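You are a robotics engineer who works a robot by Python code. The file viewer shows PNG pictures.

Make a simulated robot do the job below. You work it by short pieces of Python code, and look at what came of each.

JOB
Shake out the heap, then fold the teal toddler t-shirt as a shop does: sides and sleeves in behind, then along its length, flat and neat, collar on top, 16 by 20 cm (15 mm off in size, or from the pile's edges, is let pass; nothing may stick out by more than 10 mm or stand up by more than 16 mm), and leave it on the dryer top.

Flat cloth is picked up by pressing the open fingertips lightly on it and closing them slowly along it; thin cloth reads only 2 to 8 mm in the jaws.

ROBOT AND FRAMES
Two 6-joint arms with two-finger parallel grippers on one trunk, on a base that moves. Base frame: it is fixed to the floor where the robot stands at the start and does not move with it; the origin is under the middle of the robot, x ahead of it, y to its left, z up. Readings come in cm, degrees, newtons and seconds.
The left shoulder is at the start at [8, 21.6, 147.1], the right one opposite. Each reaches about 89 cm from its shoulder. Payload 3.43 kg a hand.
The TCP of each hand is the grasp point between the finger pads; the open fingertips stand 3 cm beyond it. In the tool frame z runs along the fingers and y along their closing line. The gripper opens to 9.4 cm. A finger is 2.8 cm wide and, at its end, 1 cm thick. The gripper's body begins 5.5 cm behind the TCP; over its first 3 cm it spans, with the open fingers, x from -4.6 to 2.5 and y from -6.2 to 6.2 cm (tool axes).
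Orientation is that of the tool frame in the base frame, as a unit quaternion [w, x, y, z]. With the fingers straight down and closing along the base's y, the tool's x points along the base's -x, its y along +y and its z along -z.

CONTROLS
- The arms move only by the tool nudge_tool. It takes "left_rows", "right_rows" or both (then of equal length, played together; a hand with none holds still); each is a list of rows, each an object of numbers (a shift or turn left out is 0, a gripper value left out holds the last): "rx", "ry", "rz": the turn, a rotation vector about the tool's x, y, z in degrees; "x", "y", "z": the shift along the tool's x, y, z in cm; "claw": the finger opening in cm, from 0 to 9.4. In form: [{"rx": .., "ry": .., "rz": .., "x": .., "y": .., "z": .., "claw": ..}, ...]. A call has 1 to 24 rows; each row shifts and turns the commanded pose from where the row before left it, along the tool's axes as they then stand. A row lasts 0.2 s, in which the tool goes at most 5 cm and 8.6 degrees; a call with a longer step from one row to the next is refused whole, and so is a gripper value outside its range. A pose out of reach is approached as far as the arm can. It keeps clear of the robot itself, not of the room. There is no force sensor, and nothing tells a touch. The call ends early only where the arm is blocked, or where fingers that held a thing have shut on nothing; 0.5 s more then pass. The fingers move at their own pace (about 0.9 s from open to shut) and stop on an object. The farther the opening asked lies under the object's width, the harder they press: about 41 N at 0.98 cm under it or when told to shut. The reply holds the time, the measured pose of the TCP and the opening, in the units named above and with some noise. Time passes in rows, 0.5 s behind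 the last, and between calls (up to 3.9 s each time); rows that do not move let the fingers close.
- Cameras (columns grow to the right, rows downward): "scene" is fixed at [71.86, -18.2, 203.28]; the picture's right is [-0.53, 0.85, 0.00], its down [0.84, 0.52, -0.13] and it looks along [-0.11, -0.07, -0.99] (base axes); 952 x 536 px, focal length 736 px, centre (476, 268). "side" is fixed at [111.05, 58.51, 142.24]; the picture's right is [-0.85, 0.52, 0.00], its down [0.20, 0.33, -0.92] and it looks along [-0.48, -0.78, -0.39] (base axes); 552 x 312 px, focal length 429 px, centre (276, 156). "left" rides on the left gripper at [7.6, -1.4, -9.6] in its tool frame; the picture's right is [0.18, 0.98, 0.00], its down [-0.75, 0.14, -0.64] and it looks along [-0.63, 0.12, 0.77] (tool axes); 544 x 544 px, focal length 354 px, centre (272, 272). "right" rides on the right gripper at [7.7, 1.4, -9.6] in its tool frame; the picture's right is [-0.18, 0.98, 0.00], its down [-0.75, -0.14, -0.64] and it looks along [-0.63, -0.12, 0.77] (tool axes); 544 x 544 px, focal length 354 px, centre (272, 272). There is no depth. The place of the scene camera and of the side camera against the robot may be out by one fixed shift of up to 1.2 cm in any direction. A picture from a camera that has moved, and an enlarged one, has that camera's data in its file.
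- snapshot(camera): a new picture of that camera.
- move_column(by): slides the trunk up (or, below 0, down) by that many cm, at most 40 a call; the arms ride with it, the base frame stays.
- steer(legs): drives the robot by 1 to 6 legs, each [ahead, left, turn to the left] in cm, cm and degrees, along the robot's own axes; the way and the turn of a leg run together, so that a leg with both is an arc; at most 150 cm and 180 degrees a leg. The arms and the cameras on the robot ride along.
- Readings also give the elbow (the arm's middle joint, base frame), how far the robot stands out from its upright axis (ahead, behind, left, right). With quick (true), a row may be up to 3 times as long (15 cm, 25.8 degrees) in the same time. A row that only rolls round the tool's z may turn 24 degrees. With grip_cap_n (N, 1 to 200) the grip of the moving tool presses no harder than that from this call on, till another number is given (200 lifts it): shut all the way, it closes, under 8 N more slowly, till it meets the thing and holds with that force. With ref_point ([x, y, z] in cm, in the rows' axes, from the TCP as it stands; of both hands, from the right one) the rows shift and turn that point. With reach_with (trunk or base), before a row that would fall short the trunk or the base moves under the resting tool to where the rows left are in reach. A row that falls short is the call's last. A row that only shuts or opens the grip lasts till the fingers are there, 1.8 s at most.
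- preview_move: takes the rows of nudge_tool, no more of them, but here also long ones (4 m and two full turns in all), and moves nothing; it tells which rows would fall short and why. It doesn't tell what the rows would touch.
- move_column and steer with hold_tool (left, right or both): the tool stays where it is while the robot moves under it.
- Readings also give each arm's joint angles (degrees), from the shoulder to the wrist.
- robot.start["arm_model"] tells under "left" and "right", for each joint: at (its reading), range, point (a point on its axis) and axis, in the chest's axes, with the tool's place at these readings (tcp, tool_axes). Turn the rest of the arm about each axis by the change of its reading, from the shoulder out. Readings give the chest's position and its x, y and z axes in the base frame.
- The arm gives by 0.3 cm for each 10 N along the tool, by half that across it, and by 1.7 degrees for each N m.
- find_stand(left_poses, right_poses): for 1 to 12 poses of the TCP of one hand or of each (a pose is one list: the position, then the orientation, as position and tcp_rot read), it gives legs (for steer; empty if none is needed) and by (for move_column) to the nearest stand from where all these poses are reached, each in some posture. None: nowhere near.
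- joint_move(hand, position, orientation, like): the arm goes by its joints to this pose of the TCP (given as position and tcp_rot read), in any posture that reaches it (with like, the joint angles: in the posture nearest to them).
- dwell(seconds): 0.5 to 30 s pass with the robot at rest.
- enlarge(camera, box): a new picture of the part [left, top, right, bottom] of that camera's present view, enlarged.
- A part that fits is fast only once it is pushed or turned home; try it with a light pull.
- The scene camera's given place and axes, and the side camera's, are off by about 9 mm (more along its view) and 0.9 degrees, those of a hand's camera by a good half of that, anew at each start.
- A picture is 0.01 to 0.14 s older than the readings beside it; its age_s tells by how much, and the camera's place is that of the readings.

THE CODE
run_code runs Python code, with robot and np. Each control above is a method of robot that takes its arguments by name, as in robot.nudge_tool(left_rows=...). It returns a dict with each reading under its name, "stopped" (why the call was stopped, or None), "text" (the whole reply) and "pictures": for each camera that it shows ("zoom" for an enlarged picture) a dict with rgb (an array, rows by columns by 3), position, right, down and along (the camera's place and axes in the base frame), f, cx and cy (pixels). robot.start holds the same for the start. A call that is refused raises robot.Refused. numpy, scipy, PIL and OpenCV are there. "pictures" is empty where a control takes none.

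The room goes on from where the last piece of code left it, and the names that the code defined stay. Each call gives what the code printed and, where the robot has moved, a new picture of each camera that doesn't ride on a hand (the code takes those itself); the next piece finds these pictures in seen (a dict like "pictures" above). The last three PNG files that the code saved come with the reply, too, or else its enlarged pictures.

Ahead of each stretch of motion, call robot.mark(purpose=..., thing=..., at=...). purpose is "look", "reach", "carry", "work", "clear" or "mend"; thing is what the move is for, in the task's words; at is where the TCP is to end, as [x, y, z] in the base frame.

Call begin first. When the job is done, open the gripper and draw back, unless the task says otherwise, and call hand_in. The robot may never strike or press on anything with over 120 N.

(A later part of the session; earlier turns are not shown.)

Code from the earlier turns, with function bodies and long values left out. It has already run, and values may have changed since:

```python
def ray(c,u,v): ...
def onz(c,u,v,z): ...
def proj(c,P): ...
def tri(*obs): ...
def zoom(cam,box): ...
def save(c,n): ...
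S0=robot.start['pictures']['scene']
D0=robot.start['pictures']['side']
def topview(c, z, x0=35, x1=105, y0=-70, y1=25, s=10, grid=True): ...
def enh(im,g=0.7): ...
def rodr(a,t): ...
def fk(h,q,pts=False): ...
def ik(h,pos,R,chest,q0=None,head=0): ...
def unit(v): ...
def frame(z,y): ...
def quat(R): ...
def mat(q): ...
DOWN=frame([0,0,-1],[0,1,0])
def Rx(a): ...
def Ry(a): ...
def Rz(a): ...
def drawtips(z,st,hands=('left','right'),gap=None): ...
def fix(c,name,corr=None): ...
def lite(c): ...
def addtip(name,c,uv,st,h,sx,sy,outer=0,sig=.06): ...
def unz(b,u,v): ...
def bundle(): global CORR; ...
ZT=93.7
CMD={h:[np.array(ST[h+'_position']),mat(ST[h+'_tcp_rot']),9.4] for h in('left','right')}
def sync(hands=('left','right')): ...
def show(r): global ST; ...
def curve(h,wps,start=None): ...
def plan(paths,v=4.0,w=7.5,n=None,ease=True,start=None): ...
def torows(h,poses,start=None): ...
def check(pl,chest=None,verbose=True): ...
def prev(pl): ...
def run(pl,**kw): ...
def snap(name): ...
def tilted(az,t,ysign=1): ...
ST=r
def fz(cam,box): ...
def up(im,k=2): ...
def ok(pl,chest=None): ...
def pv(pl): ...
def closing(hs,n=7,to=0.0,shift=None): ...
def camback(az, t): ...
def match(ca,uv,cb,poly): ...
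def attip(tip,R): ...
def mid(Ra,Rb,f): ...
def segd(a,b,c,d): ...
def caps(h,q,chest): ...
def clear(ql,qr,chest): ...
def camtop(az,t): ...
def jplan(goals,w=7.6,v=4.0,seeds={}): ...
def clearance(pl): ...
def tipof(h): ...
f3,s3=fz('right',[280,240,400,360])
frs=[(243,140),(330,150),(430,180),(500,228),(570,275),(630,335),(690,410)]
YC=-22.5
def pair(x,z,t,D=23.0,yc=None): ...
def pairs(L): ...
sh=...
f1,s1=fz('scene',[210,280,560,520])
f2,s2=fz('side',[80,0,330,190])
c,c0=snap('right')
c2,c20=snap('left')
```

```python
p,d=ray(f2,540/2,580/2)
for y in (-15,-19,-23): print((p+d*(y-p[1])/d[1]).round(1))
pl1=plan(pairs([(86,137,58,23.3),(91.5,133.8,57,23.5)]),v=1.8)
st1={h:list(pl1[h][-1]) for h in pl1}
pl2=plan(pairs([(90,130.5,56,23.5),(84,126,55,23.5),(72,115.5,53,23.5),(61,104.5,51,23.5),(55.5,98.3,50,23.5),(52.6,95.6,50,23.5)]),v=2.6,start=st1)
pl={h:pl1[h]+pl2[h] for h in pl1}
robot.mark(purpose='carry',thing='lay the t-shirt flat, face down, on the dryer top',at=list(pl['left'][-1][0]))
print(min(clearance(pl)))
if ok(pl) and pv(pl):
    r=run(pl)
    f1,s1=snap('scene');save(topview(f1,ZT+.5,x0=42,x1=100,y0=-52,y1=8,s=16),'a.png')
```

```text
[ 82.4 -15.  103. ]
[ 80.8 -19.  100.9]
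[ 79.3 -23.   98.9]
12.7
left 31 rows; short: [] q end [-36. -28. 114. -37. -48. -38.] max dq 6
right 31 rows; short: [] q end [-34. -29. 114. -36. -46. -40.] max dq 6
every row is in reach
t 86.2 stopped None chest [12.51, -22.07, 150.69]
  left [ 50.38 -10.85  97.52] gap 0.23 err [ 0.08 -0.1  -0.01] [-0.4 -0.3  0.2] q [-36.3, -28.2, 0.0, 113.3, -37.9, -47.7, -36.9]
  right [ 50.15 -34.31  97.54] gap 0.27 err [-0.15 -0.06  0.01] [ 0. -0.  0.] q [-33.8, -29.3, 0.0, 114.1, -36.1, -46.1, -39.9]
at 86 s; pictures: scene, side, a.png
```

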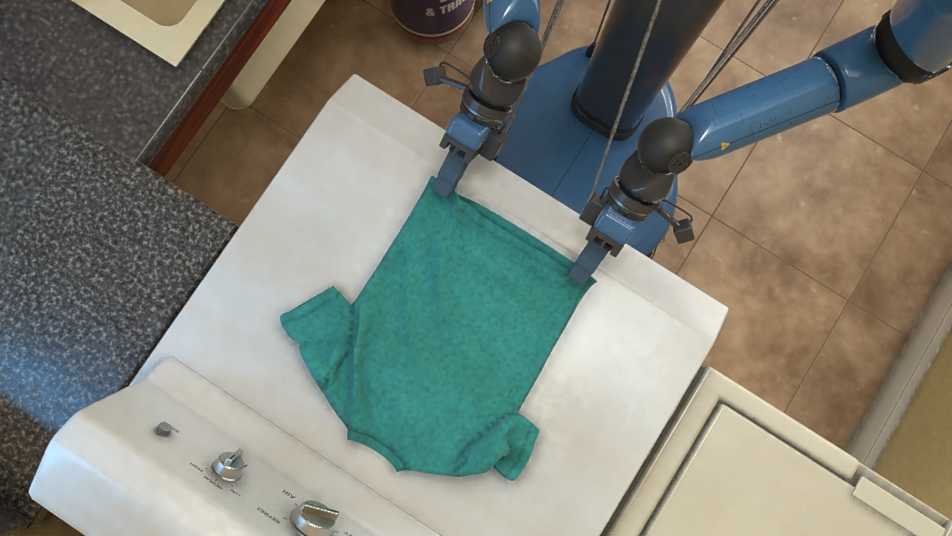

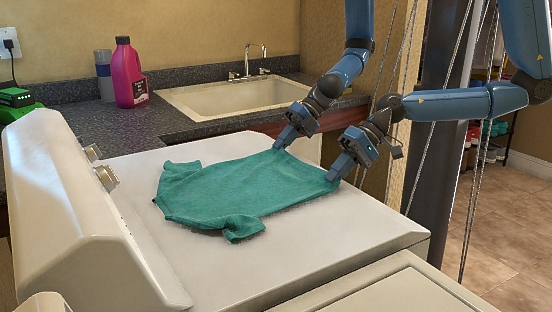

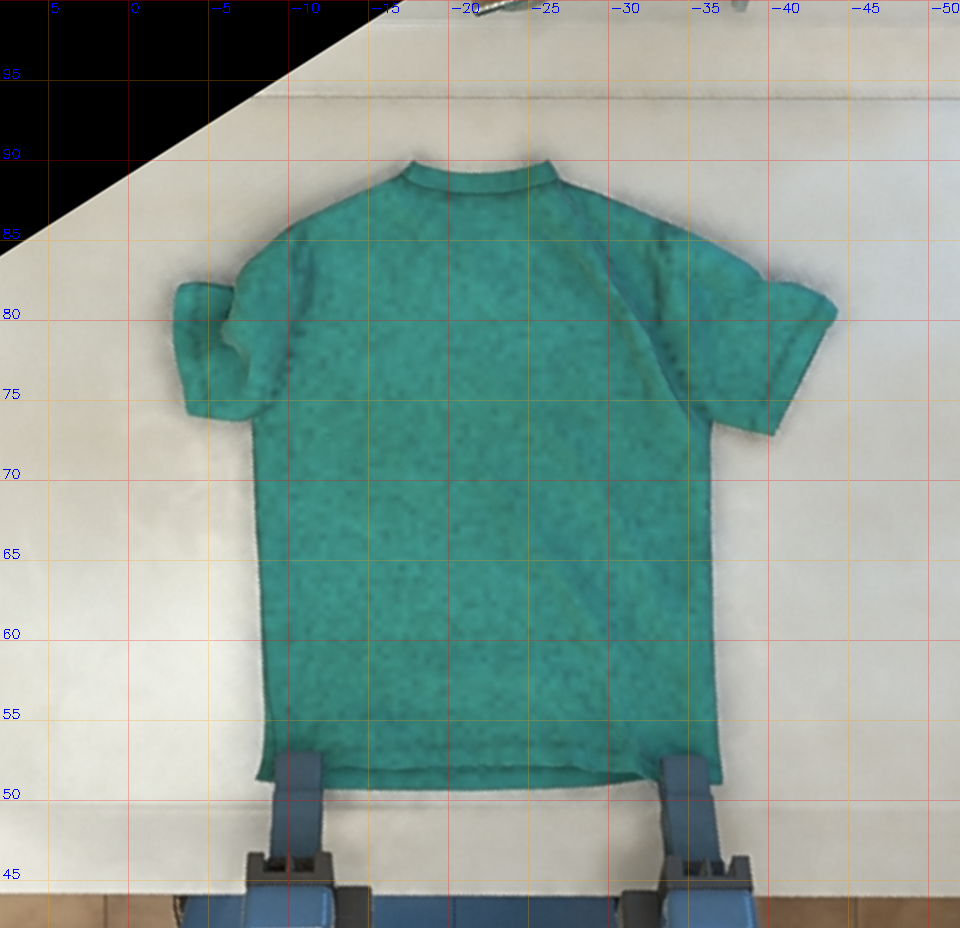

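```python
f1,s1=fz('scene',[260,160,620,500]);save(enh(f1['rgb']),'a.png')
f2,s2=fz('side',[140,130,360,255]);save(up(enh(f2['rgb'],.7)),'b.png')
c,c0=snap('right');c2,c20=snap('left');save(np.hstack([enh(c['rgb']),enh(c2['rgb'])]),'c.png')
```

```text
at 86 s; pictures: a.png, b.png, c.png
```

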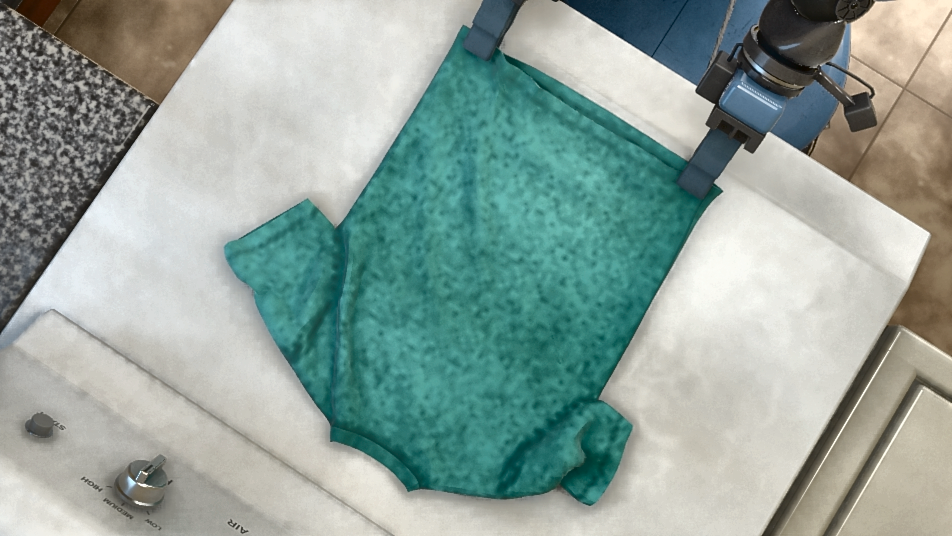

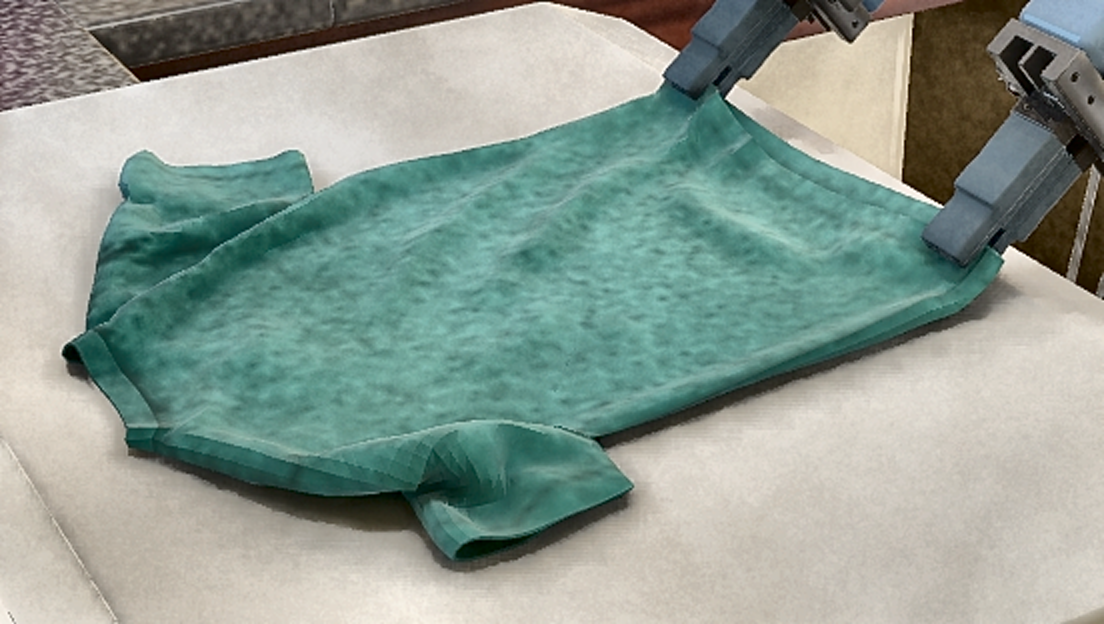

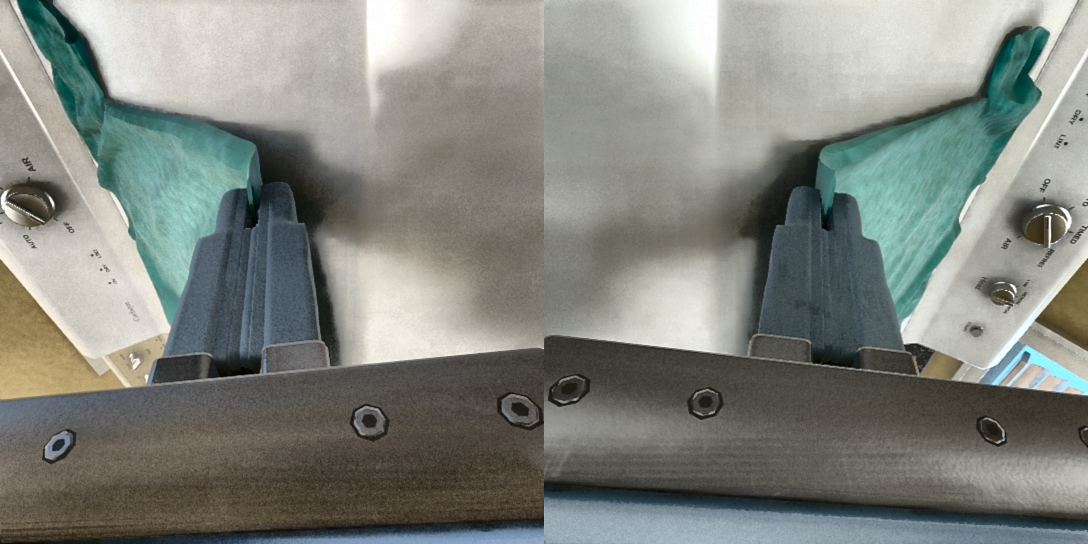

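```python
for nm,a,b in [('cuffL near',(632,425),(633,487)),('cuffL far',(590,504),(455,555)),('collarL',(410,491),(127,440)),('collarR',(331,441),(63,350)),('hemL',(722,191),(1003,257)),('cuffR near',(308,199),(301,151)),('armpitL',(598,401),(598,440))]:
    print(nm,tri((f1,*a),(f2,b[0]/2,b[1]/2)))
def caps(h,q,chest):
    p,R,P=fk(h,q,True);P=[x+chest for x in P];p=p+chest
    return [(P[1],P[2],5.3),(P[2],P[4],4.4),(P[4],p-R[:,2]*10,4.2),(p-R[:,2]*8-R[:,1]*4-R[:,0],p-R[:,2]*8+R[:,1]*4-R[:,0],3.4),(p-R[:,2]*6,p+R[:,2]*2,2),(p-R[:,2]*11+R[:,0]*8.5,p-R[:,2]*14+R[:,0]*4,2.2)]
def evalpath(P,chest,seeds):
    q=dict(seeds);errs={h:[] for h in P};cl=[];qs=[]
    for i in range(len(P['left'])):
        for h in P:
            q[h],e=ik(h,P[h][i][0],P[h][i][1],chest,q[h]);errs[h].append(round(e,1))
        cl.append(round(float(clear(q['left'],q['right'],chest)),1));qs.append({h:q[h].round(0) for h in q})
    return errs,cl,qs
def foldL(tend=35,tn=50):
    far=[];near=[]
    for f in np.linspace(0,1,7):
        th=np.pi*f
        R=Rx(-6+(tend+6)*f)@Ry(-8-12*np.sin(th))@Rz(28*f)@DOWN
        far.append((attip([78.5,-13.9+10.5*np.cos(th),94+2*f+10*np.sin(th)],R),R))
        R=tilted(0,tn,-1)@Rz(180*f)
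        near.append((attip([52.8,-14.3+3.7*np.cos(th),95.5+1*f+3*np.sin(th)],R),R))
    return far,near
far,near=foldL()
for by in (-22,-14,-30):
  for cz in (150.7,143):
    ch=np.array([12.55,by,cz])
    e,cl,qs=evalpath({'left':far,'right':near},ch,{'left':np.array([0,40,50,0,-90,0.]),'right':np.array([-50,-10,110,-50,-60,-30.])})
    print(by,cz,'Lfar',e,cl,qs[0]['right'],qs[-1]['right'])
```

```text
cuffL near (array([74.06, -3.87, 94.28]), [0.02, 0.02])
cuffL far (array([82.06, -3.4 , 94.29]), [0.01, 0.01])
collarL (array([ 89.82, -17.73,  94.35]), [0.02, 0.02])
collarR (array([ 89.88, -26.16,  94.57]), [0.03, 0.03])
hemL (array([51.72, -8.29, 96.57]), [0.04, 0.04])
cuffR near (array([ 72.77, -40.16,  94.85]), [0.01, 0.01])
armpitL (array([73.73, -7.55, 94.4 ]), [0.2, 0.2])
-22 150.7 Lfar {'left': [0.0, 0.0, 0.0, 0.0, 0.0, 0.3, 4.9], 'right': [0.0, 0.0, 0.0, 0.0, 0.0, 0.0, 0.0]} [8.3, 4.0, 2.0, 1.7, 4.2, 16.0, 15.0] [-67.   1.  89. -48. -72. -15.] [-61. -10. 102. -46. -69. 159.]
-22 143 Lfar {'left': [0.0, 0.0, 0.0, 0.0, 0.0, 0.0, 2.5], 'right': [0.0, 0.0, 0.0, 0.0, 0.0, 0.0, 0.0]} [3.6, 1.0, -0.7, -1.5, -0.3, 4.9, 11.7] [-67.   1. 103. -45. -82. -26.] [-61.  -9. 115. -43. -79. 149.]
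-14 150.7 Lfar {'left': [0.0, 0.0, 0.0, 0.0, 0.0, 3.4, 7.9], 'right': [0.0, 0.0, 0.0, 0.0, 0.0, 0.0, 0.0]} [11.8, 8.1, 6.4, 6.4, 10.5, 16.2, 13.8] [-60. -11. 100. -46. -68. -20.] [-51. -20. 110. -43. -61. 153.]
-14 143 Lfar {'left': [0.0, 0.0, 0.0, 0.0, 0.0, 1.3, 5.6], 'right': [0.0, 0.0, 0.0, 0.0, 0.0, 0.0, 0.0]} [7.7, 5.4, 3.8, 3.0, 4.8, 13.1, 12.1] [-60. -11. 114. -43. -77. -30.] [-51. -20. 124. -39. -71. 143.]
-30 150.7 Lfar {'left': [0.0, 0.0, 0.0, 0.0, 0.0, 0.0, 2.3], 'right': [0.0, 0.0, 0.0, 0.0, 0.0, 0.0, 0.0]} [6.8, 1.4, -1.3, -1.7, 0.5, 6.5, 15.6] [-71.  13.  73. -49. -73. -10.] [-67.   1.  90. -47. -73. 164.]
-30 143 Lfar {'left': [0.0, 0.0, 0.0, 0.0, 0.0, 0.0, 0.0], 'right': [0.0, 0.0, 0.0, 0.0, 0.0, 0.0, 0.0]} [1.0, -2.5, -4.5, -5.1, -3.5, 0.5, 9.4] [-71.  13.  88. -47. -83. -21.] [-67.   2. 103. -45. -83. 154.]
at 86 s; pictures: none, as the robot has not moved
```

```python
pl={}
for h in('left','right'):
    p,R,_=CMD[h]
    pl[h]=[(p,R,1.7),(p,R,1.7),(p,R,1.7),(p+[-.8,0,0],R,1.7),(p+[-2,0,0.1],R,1.7),(p+[-3.3,0,0.6],R,1.9),(p+[-4,0,2.2],R,2.4),(p+[-4,0,3.5],R,2.8)]
robot.mark(purpose='clear',thing='hem of the t-shirt',at=list(pl['left'][-1][0]))
if ok(pl) and pv(pl):
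    r=run(pl)
    f1,s1=fz('scene',[260,160,620,500]);save(topview(f1,94.4,x0=45,x1=95,y0=-50,y1=5,s=20),'a.png')
    f2,s2=fz('side',[140,130,360,255]);save(up(enh(f2['rgb'],.7)),'b.png');FLAT=(f1,f2)
```

```text
left 8 rows; short: [] q end [-45. -34. 123. -41. -56. -31.] max dq 4
right 8 rows; short: [] q end [-43. -35. 123. -40. -54. -33.] max dq 4
every row is in reach
t 89.0 stopped None chest [12.54, -22.07, 150.69]
  left [ 46.36 -10.82 101.05] gap 2.85 err [ 0.06 -0.07  0.02] [ 0.1 -0.   0.2] q [-45.8, -33.9, 0.0, 122.8, -41.1, -57.0, -31.0]
  right [ 46.21 -34.35 101.09] gap 2.81 err [-0.09 -0.1   0.06] [ 0.1  0.2 -0. ] q [-42.8, -35.4, 0.0, 123.6, -39.6, -54.5, -33.5]
at 89 s; pictures: scene, side, a.png, b.png
```

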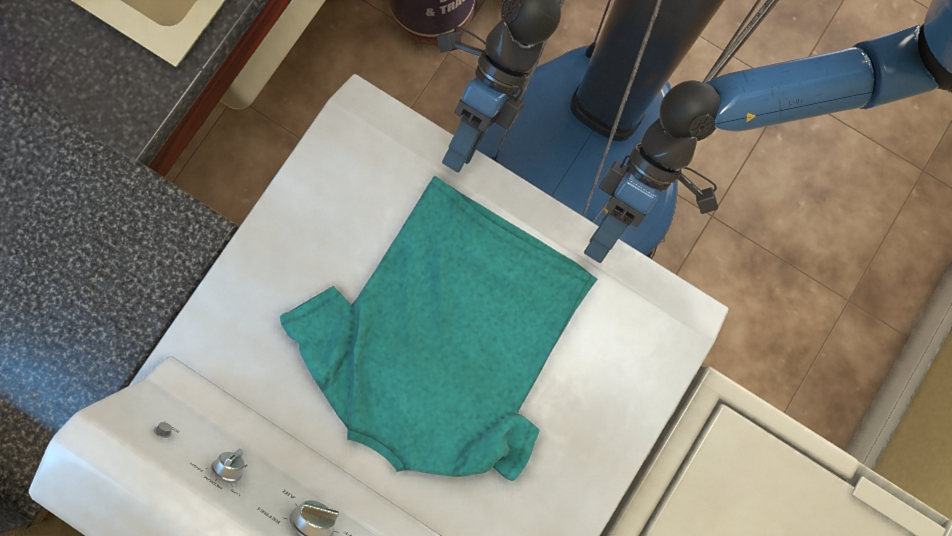

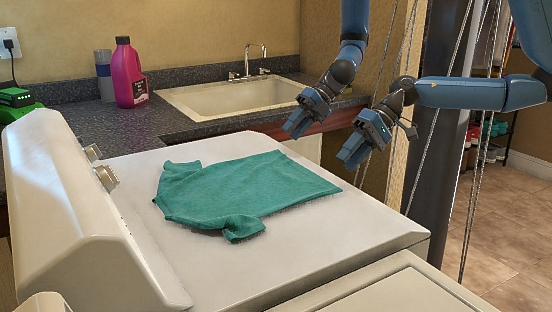

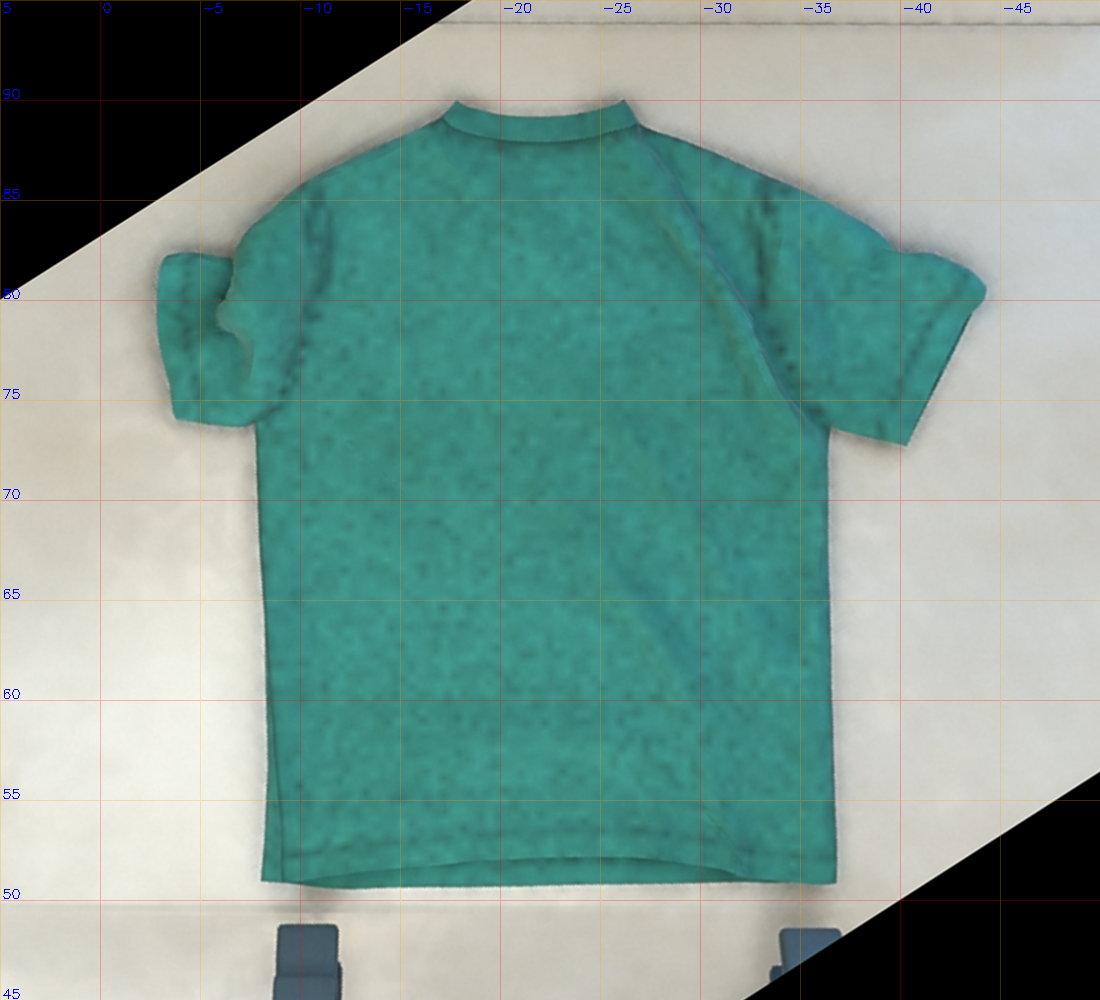

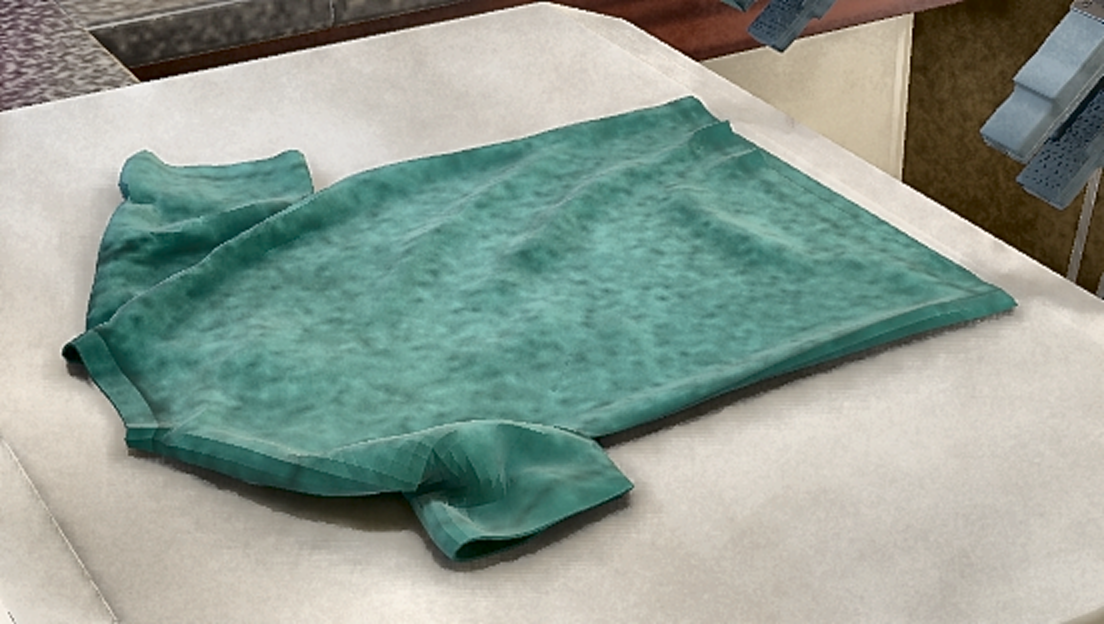

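```python
ZT=93.8
RfL=Rx(-6)@DOWN;RnR=tilted(0,6,-1)
tfar=np.array([77.5,-3.9,94.0]);tnear=np.array([51.6,-10.3,94.0])
chest=np.array(ST['chest position'])
for dz in (0,3):
    print(evalpath({'left':[(attip(tfar+[0,0,dz],RfL),RfL)],'right':[(attip(tnear+[0,0,dz],RnR),RnR)]},chest,{'left':np.array([0,40,50,0,-90,0.]),'right':np.array([-50,-10,110,0,-100,-30.])}))
for t in (6,20,35,50):
    R=tilted(0,t,-1)
    print(t,evalpath({'left':[(attip(tfar,RfL),RfL)],'right':[(attip(tnear,R),R)]},chest,{'left':np.array([0,40,50,0,-90,0.]),'right':np.array([-50,-10,110,0,-100,-30.])})[:2])
for by in (-22,-18,-14):
    ch=np.array([12.55,by,150.7])
    print(by,evalpath({'left':[(attip(tfar,RfL),RfL)],'right':[(attip(tnear,RnR),RnR)]},ch,{'left':np.array([0,40,50,0,-90,0.]),'right':np.array([-50,-10,110,0,-100,-30.])})[:2])
```

```text
({'left': [0.0], 'right': [0.0]}, [2.8], [{'left': array([ -1.,  40.,  43.,   6., -82.,   0.]), 'right': array([-49.,  13.,  85.,  -5., -95., -41.])}])
({'left': [0.0], 'right': [0.0]}, [1.1], [{'left': array([ -1.,  38.,  51.,   6., -89.,   1.]), 'right': array([ -49.,   14.,   90.,   -5., -100.,  -42.])}])
6 ({'left': [0.0], 'right': [0.0]}, [2.8])
20 ({'left': [0.0], 'right': [0.0]}, [3.7])
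35 ({'left': [0.0], 'right': [0.0]}, [7.6])
50 ({'left': [0.0], 'right': [0.0]}, [13.0])
-22 ({'left': [0.0], 'right': [0.0]}, [2.8])
-18 ({'left': [0.0], 'right': [0.0]}, [4.5])
-14 ({'left': [0.0], 'right': [0.0]}, [6.3])
at 89 s; pictures: none, as the robot has not moved
```

```python
Rl0=CMD['left'][1];Rr0=CMD['right'][1]
wl=[(attip([58,-3,103],mid(Rl0,RfL,.35)),mid(Rl0,RfL,.35),3.2),(attip([71,2,102],mid(Rl0,RfL,.75)),mid(Rl0,RfL,.75),3.2),(attip([77.5,1,99.5],RfL),RfL,3.2)]
wr=[(attip([49.5,-31,100],tilted(0,42,-1)),tilted(0,42,-1),3.2),(attip([51,-20,99.5],tilted(0,22,-1)),tilted(0,22,-1),3.2),(attip(tnear+[0,0,2.2],RnR),RnR,3.2)]
pl=plan({'left':wl,'right':wr},v=3.5,w=7.5)
cl=clearance(pl);print(cl)
robot.mark(purpose='reach',thing='left hem corner and left cuff of the t-shirt',at=list(attip(tnear,RnR)))
if min(cl)>2 and ok(pl) and pv(pl):
    r=run(pl)
    c,cR=snap('right');c2,cL=snap('left');save(up(np.hstack([enh(c['rgb'])[:400],enh(c2['rgb'])[:400]]),1.5),'a.png')
    f2,s2=fz('side',[290,150,382,210]);save(up(drawtips(f2,ST)),'b.png')
    f3,s3=fz('side',[210,185,302,250]);save(up(drawtips(f3,ST)),'c.png')
```

```text
[15.2, 15.7, 16.0, 16.1, 16.3, 16.5, 16.7, 16.4, 14.9, 13.2, 11.3, 8.9, 6.3, 4.0, 3.3]
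left 15 rows; short: [] q end [  4.  38.  56.   6. -94.  -4.] max dq 11
right 15 rows; short: [] q end [-49.  14.  89.  -5. -98. -41.] max dq 8
every row is in reach
t 92.7 stopped None chest [12.45, -22.11, 150.69]
  left [ 77.53   1.22 102.6 ] gap 3.16 err [ 0.03 -0.09  0.12] [-0.2 -0.1  0.2] q [4.0, 37.9, 0.0, 56.1, 6.2, -94.3, -3.4]
  right [ 51.12 -10.38  99.24] gap 3.08 err [-0.17 -0.08  0.06] [-0.1 -0.4 -0.2] q [-49.6, 13.4, 0.0, 89.2, -4.9, -98.5, -41.2]
at 93 s; pictures: scene, side, a.png, b.png, c.png
```

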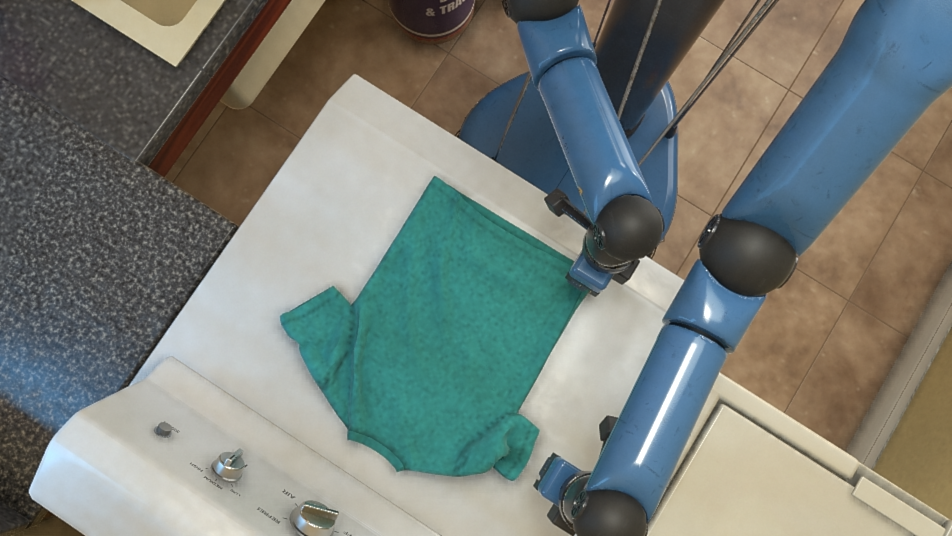

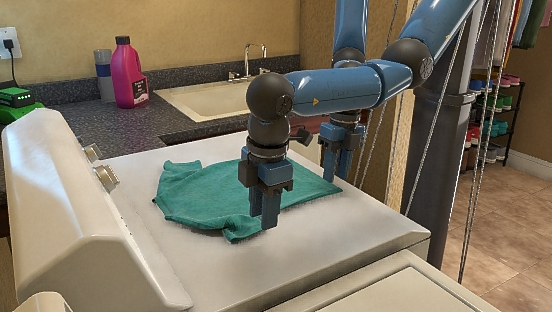

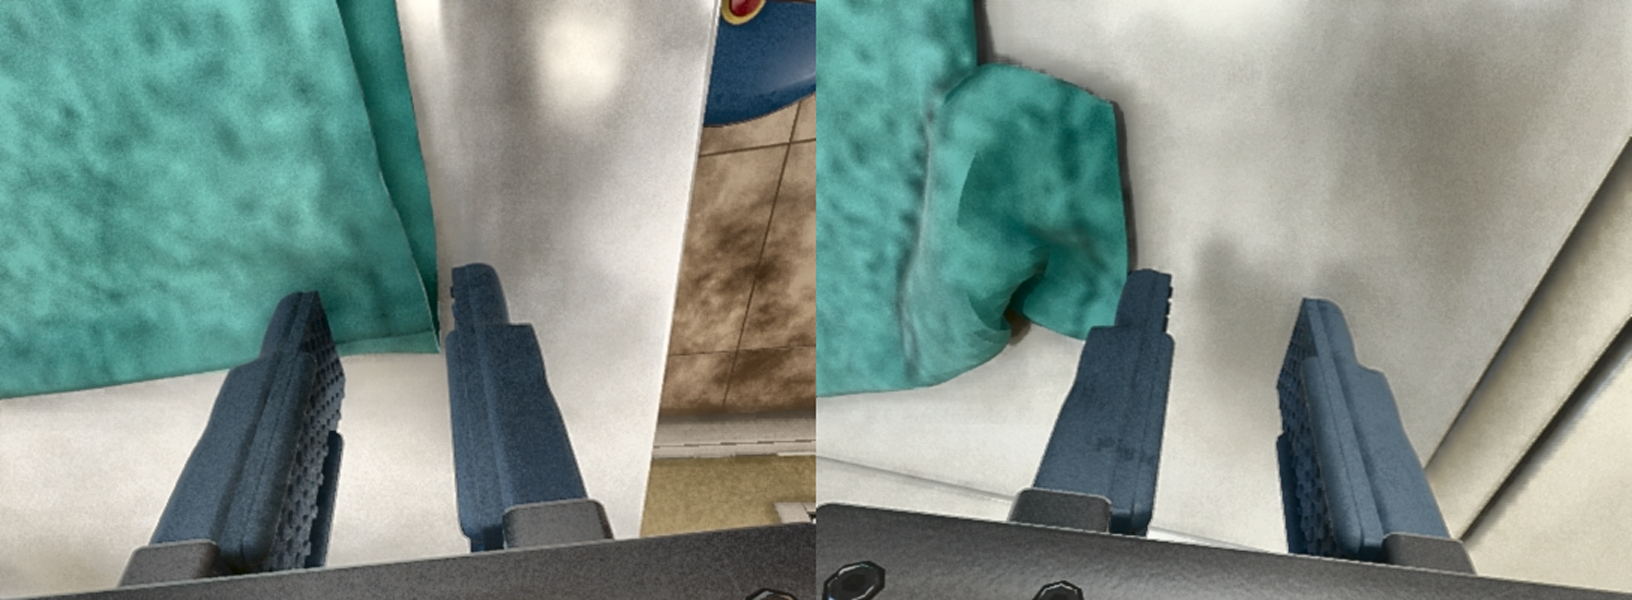

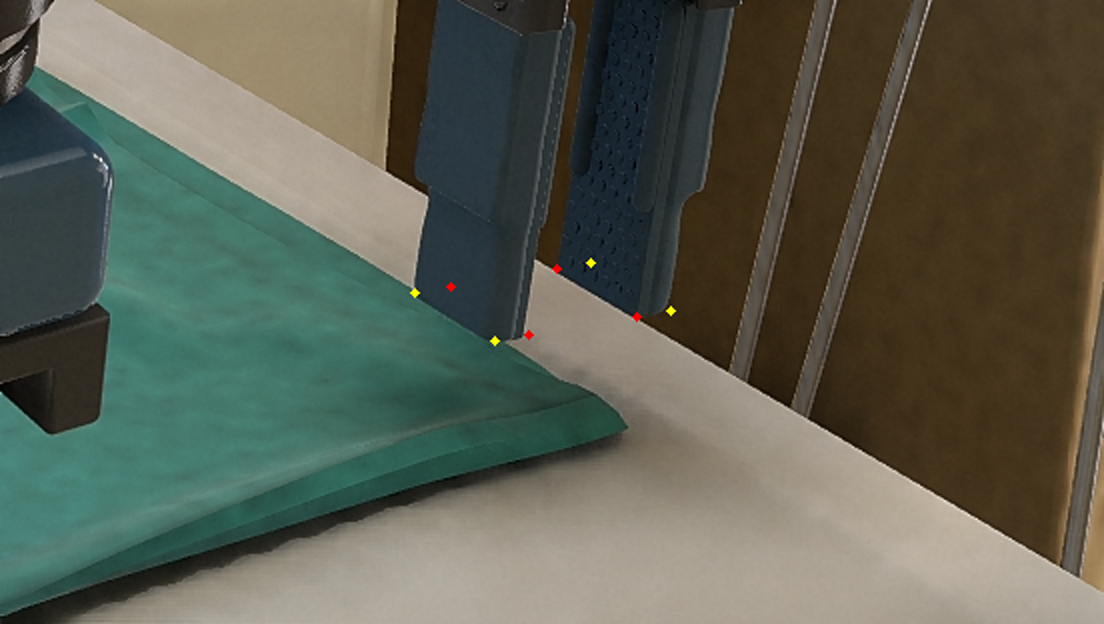

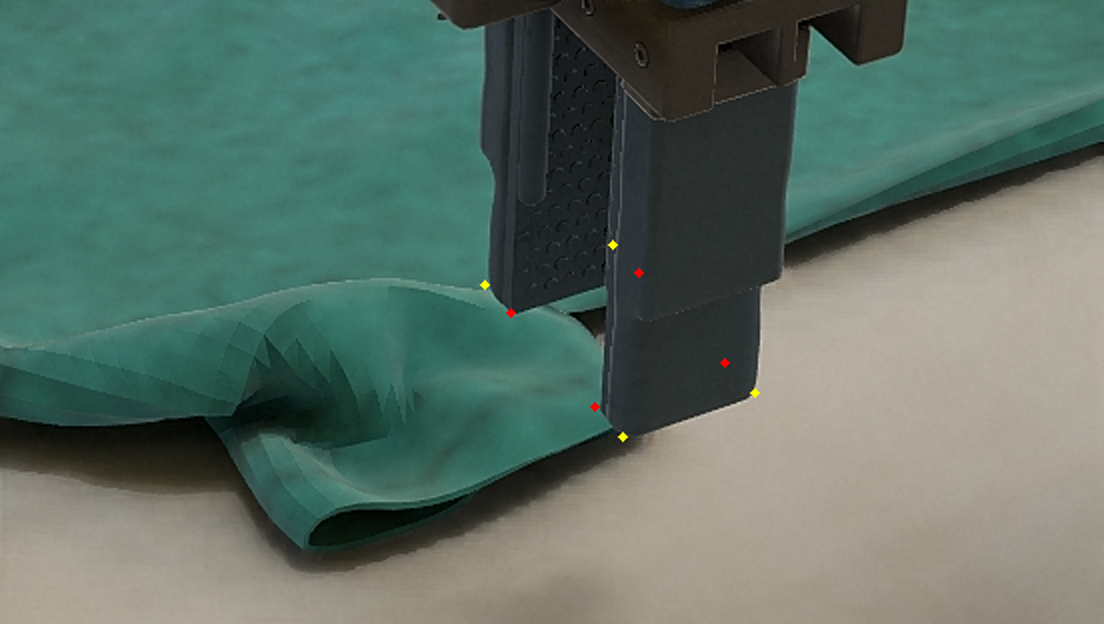

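```python
tnear=np.array([51.7,-10.25,94.0])
pl={'right':[(attip(tnear+[0,0,dz],RnR),RnR,3.2) for dz in (1.2,.5,.15,0)]}
r=run(pl)
c,cR=fz('right',[160,100,400,340]);save(up(enh(c['rgb'])),'a.png')
f2,s2=fz('side',[290,160,382,212]);save(up(enh(f2['rgb'])),'b.png')
```

```text
t 94.0 stopped None chest [12.54, -22.07, 150.69]
  left [ 77.61   1.29 102.54] gap 3.16 err [ 0.11 -0.02  0.06] [-0.1 -0.1  0.1] q [4.0, 38.0, 0.0, 56.0, 6.2, -94.3, -3.5]
  right [ 51.27 -10.31  96.97] gap 3.08 err [-0.12 -0.06 -0.01] [-0.1 -0.2 -0.2] q [-49.5, 13.3, 0.0, 85.3, -4.9, -94.5, -40.9]
at 94 s; pictures: scene, side, a.png, b.png
```

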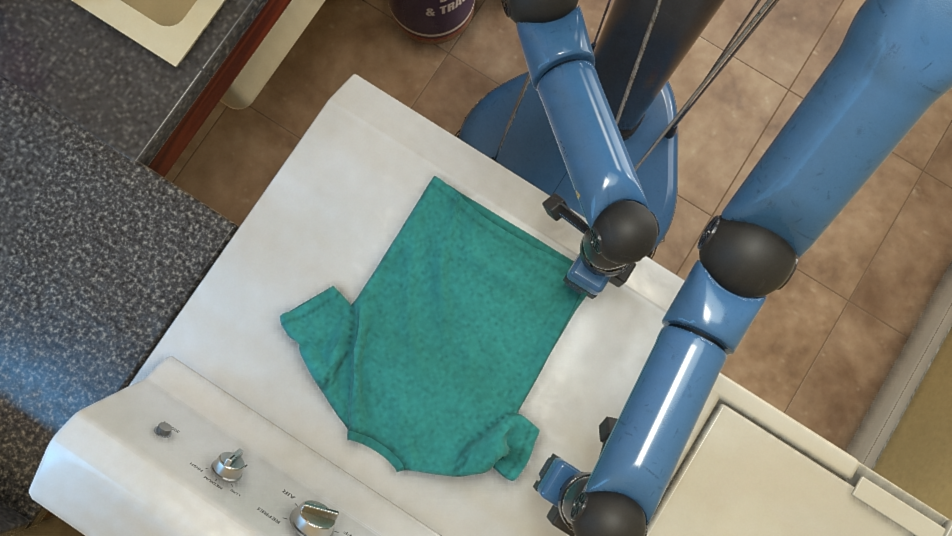

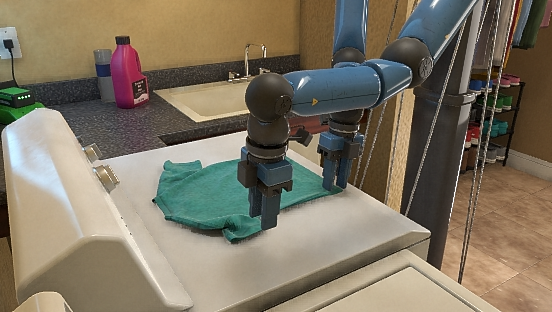

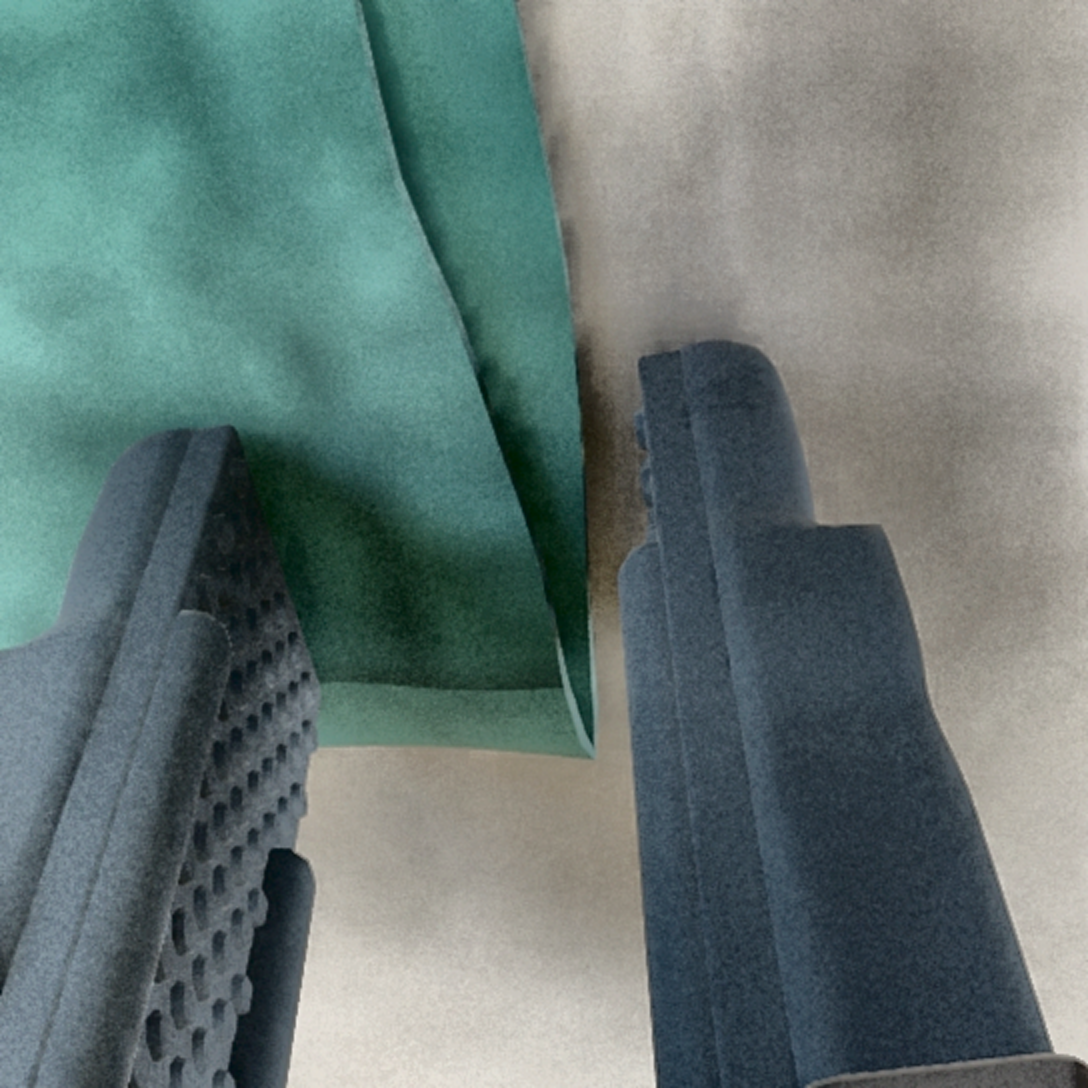

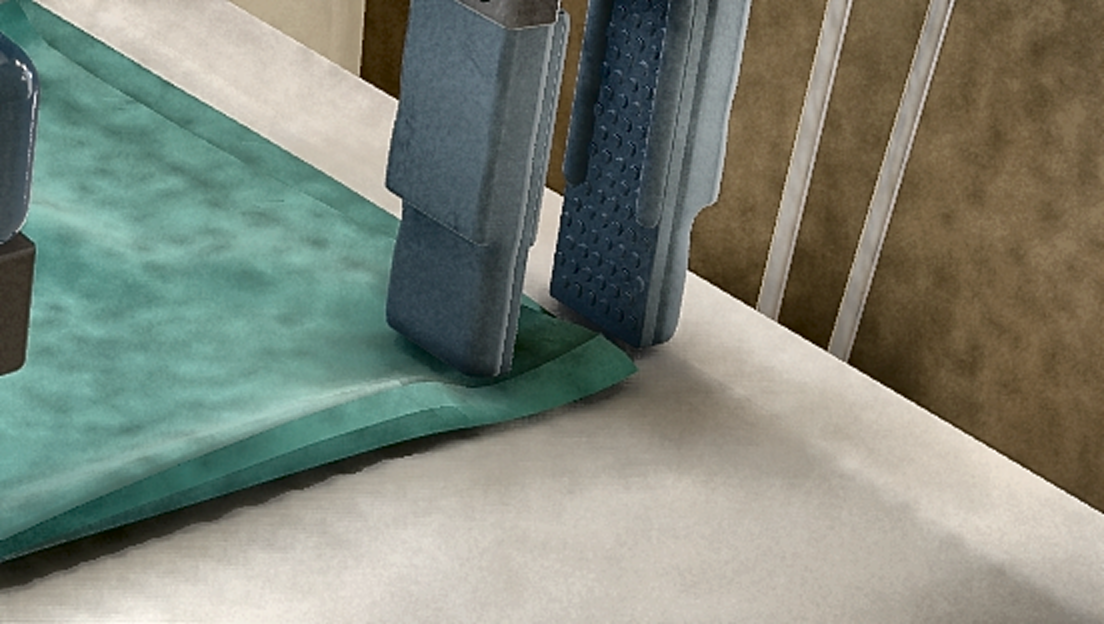

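```python
def pinch(hs,inward,sink=.2,n=6):
    pl={}
    for h in hs:
        p,R,c=CMD[h];d=unit(inward[h])*(c/2-.2);L=[]
        for i in range(n):
            f=(i+1)/n
            L.append((p+d*max(0,(i+.2)/n)+np.array([0,0,-sink*min(1,.6+f*.4)]),R,c*(1-f)))
        L.append((p+d+np.array([0,0,-sink]),R,0));pl[h]=L
    return pl
r=run(pinch(['right'],{'right':[1,0,0]},sink=.25))
c,cR=fz('right',[160,100,400,340]);save(up(enh(c['rgb'])),'a.png')
f2,s2=fz('side',[290,160,382,212]);save(up(enh(f2['rgb'])),'b.png')
```

```text
t 95.5 stopped None chest [12.5, -22.07, 150.7]
  left [ 77.58   1.29 102.56] gap 3.16 err [ 0.08 -0.02  0.08] [-0.1 -0.1  0.1] q [4.0, 38.0, 0.0, 56.0, 6.2, -94.3, -3.5]
  right [ 52.63 -10.31  96.91] gap 0.23 err [-0.16 -0.06  0.18] [-0.1 -0.2 -0.2] q [-48.1, 14.8, 0.0, 83.1, -4.6, -93.8, -42.3]
at 96 s; pictures: scene, side, a.png, b.png
```

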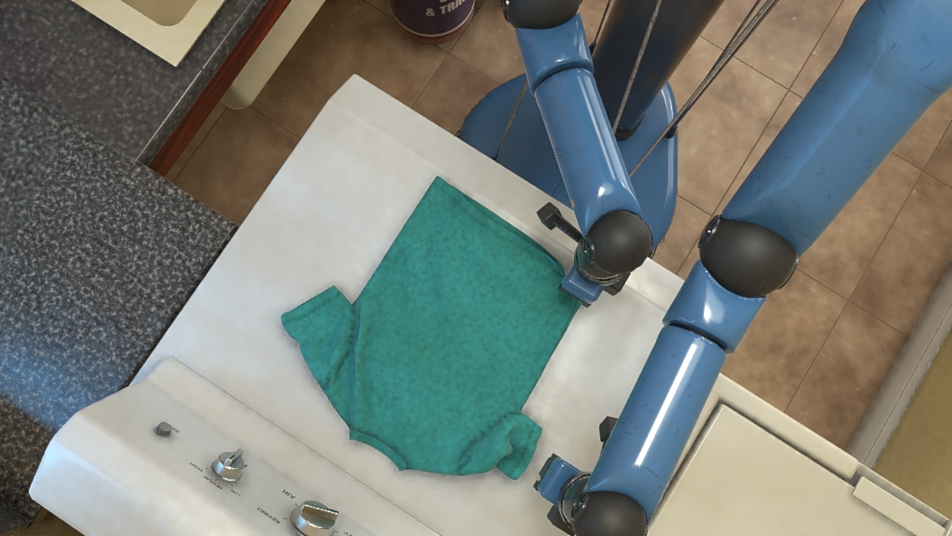

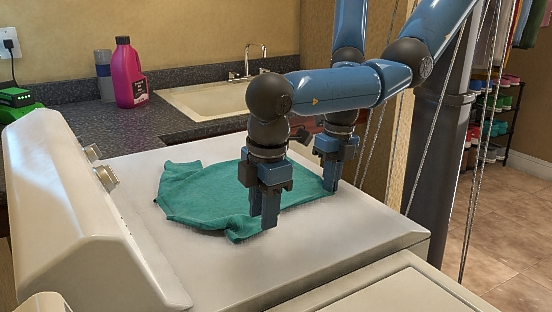

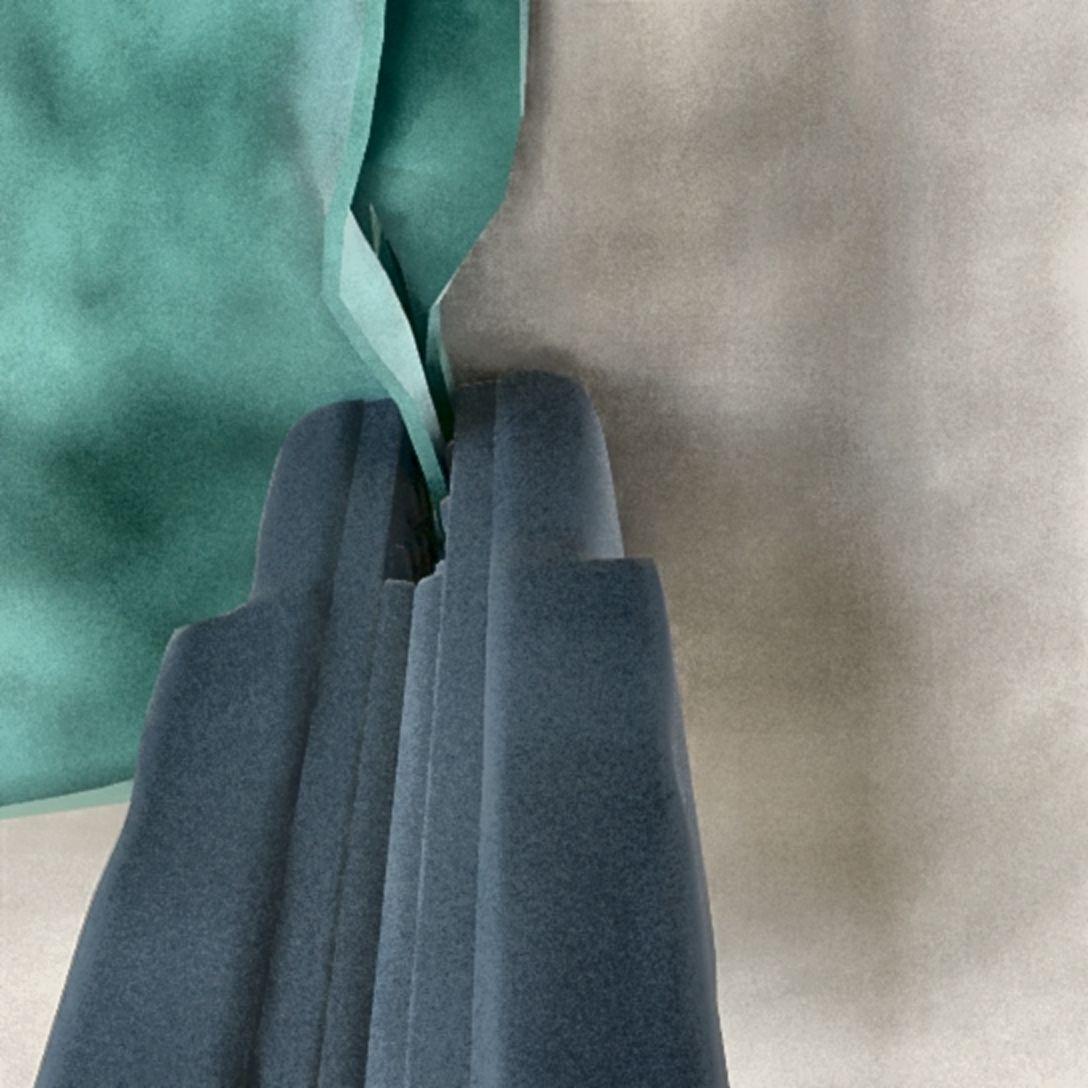

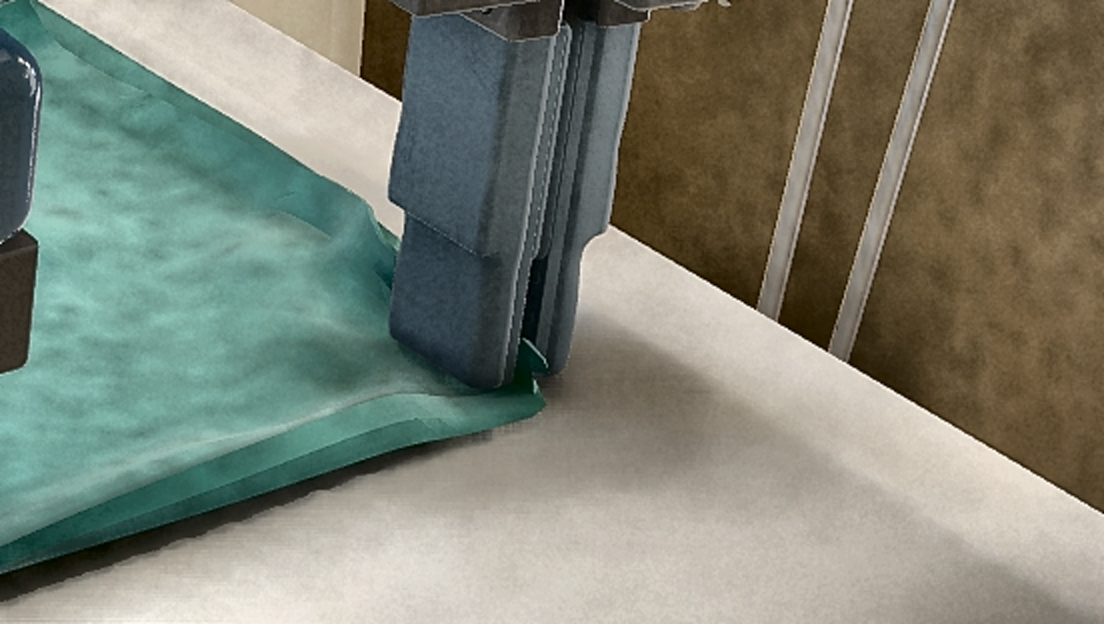

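```python
ZT=93.83
def look(name='a.png',z=94.4,side='b.png'):
    f1,s1=fz('scene',[250,150,630,510]);save(topview(f1,z,x0=45,x1=95,y0=-50,y1=5,s=20),name)
    f2,s2=fz('side',[140,130,360,255])
    if side: save(up(enh(f2['rgb'],.7)),side)
    return f1,f2
f1,f2=look()
```

```text
at 96 s; pictures: a.png, b.png
```

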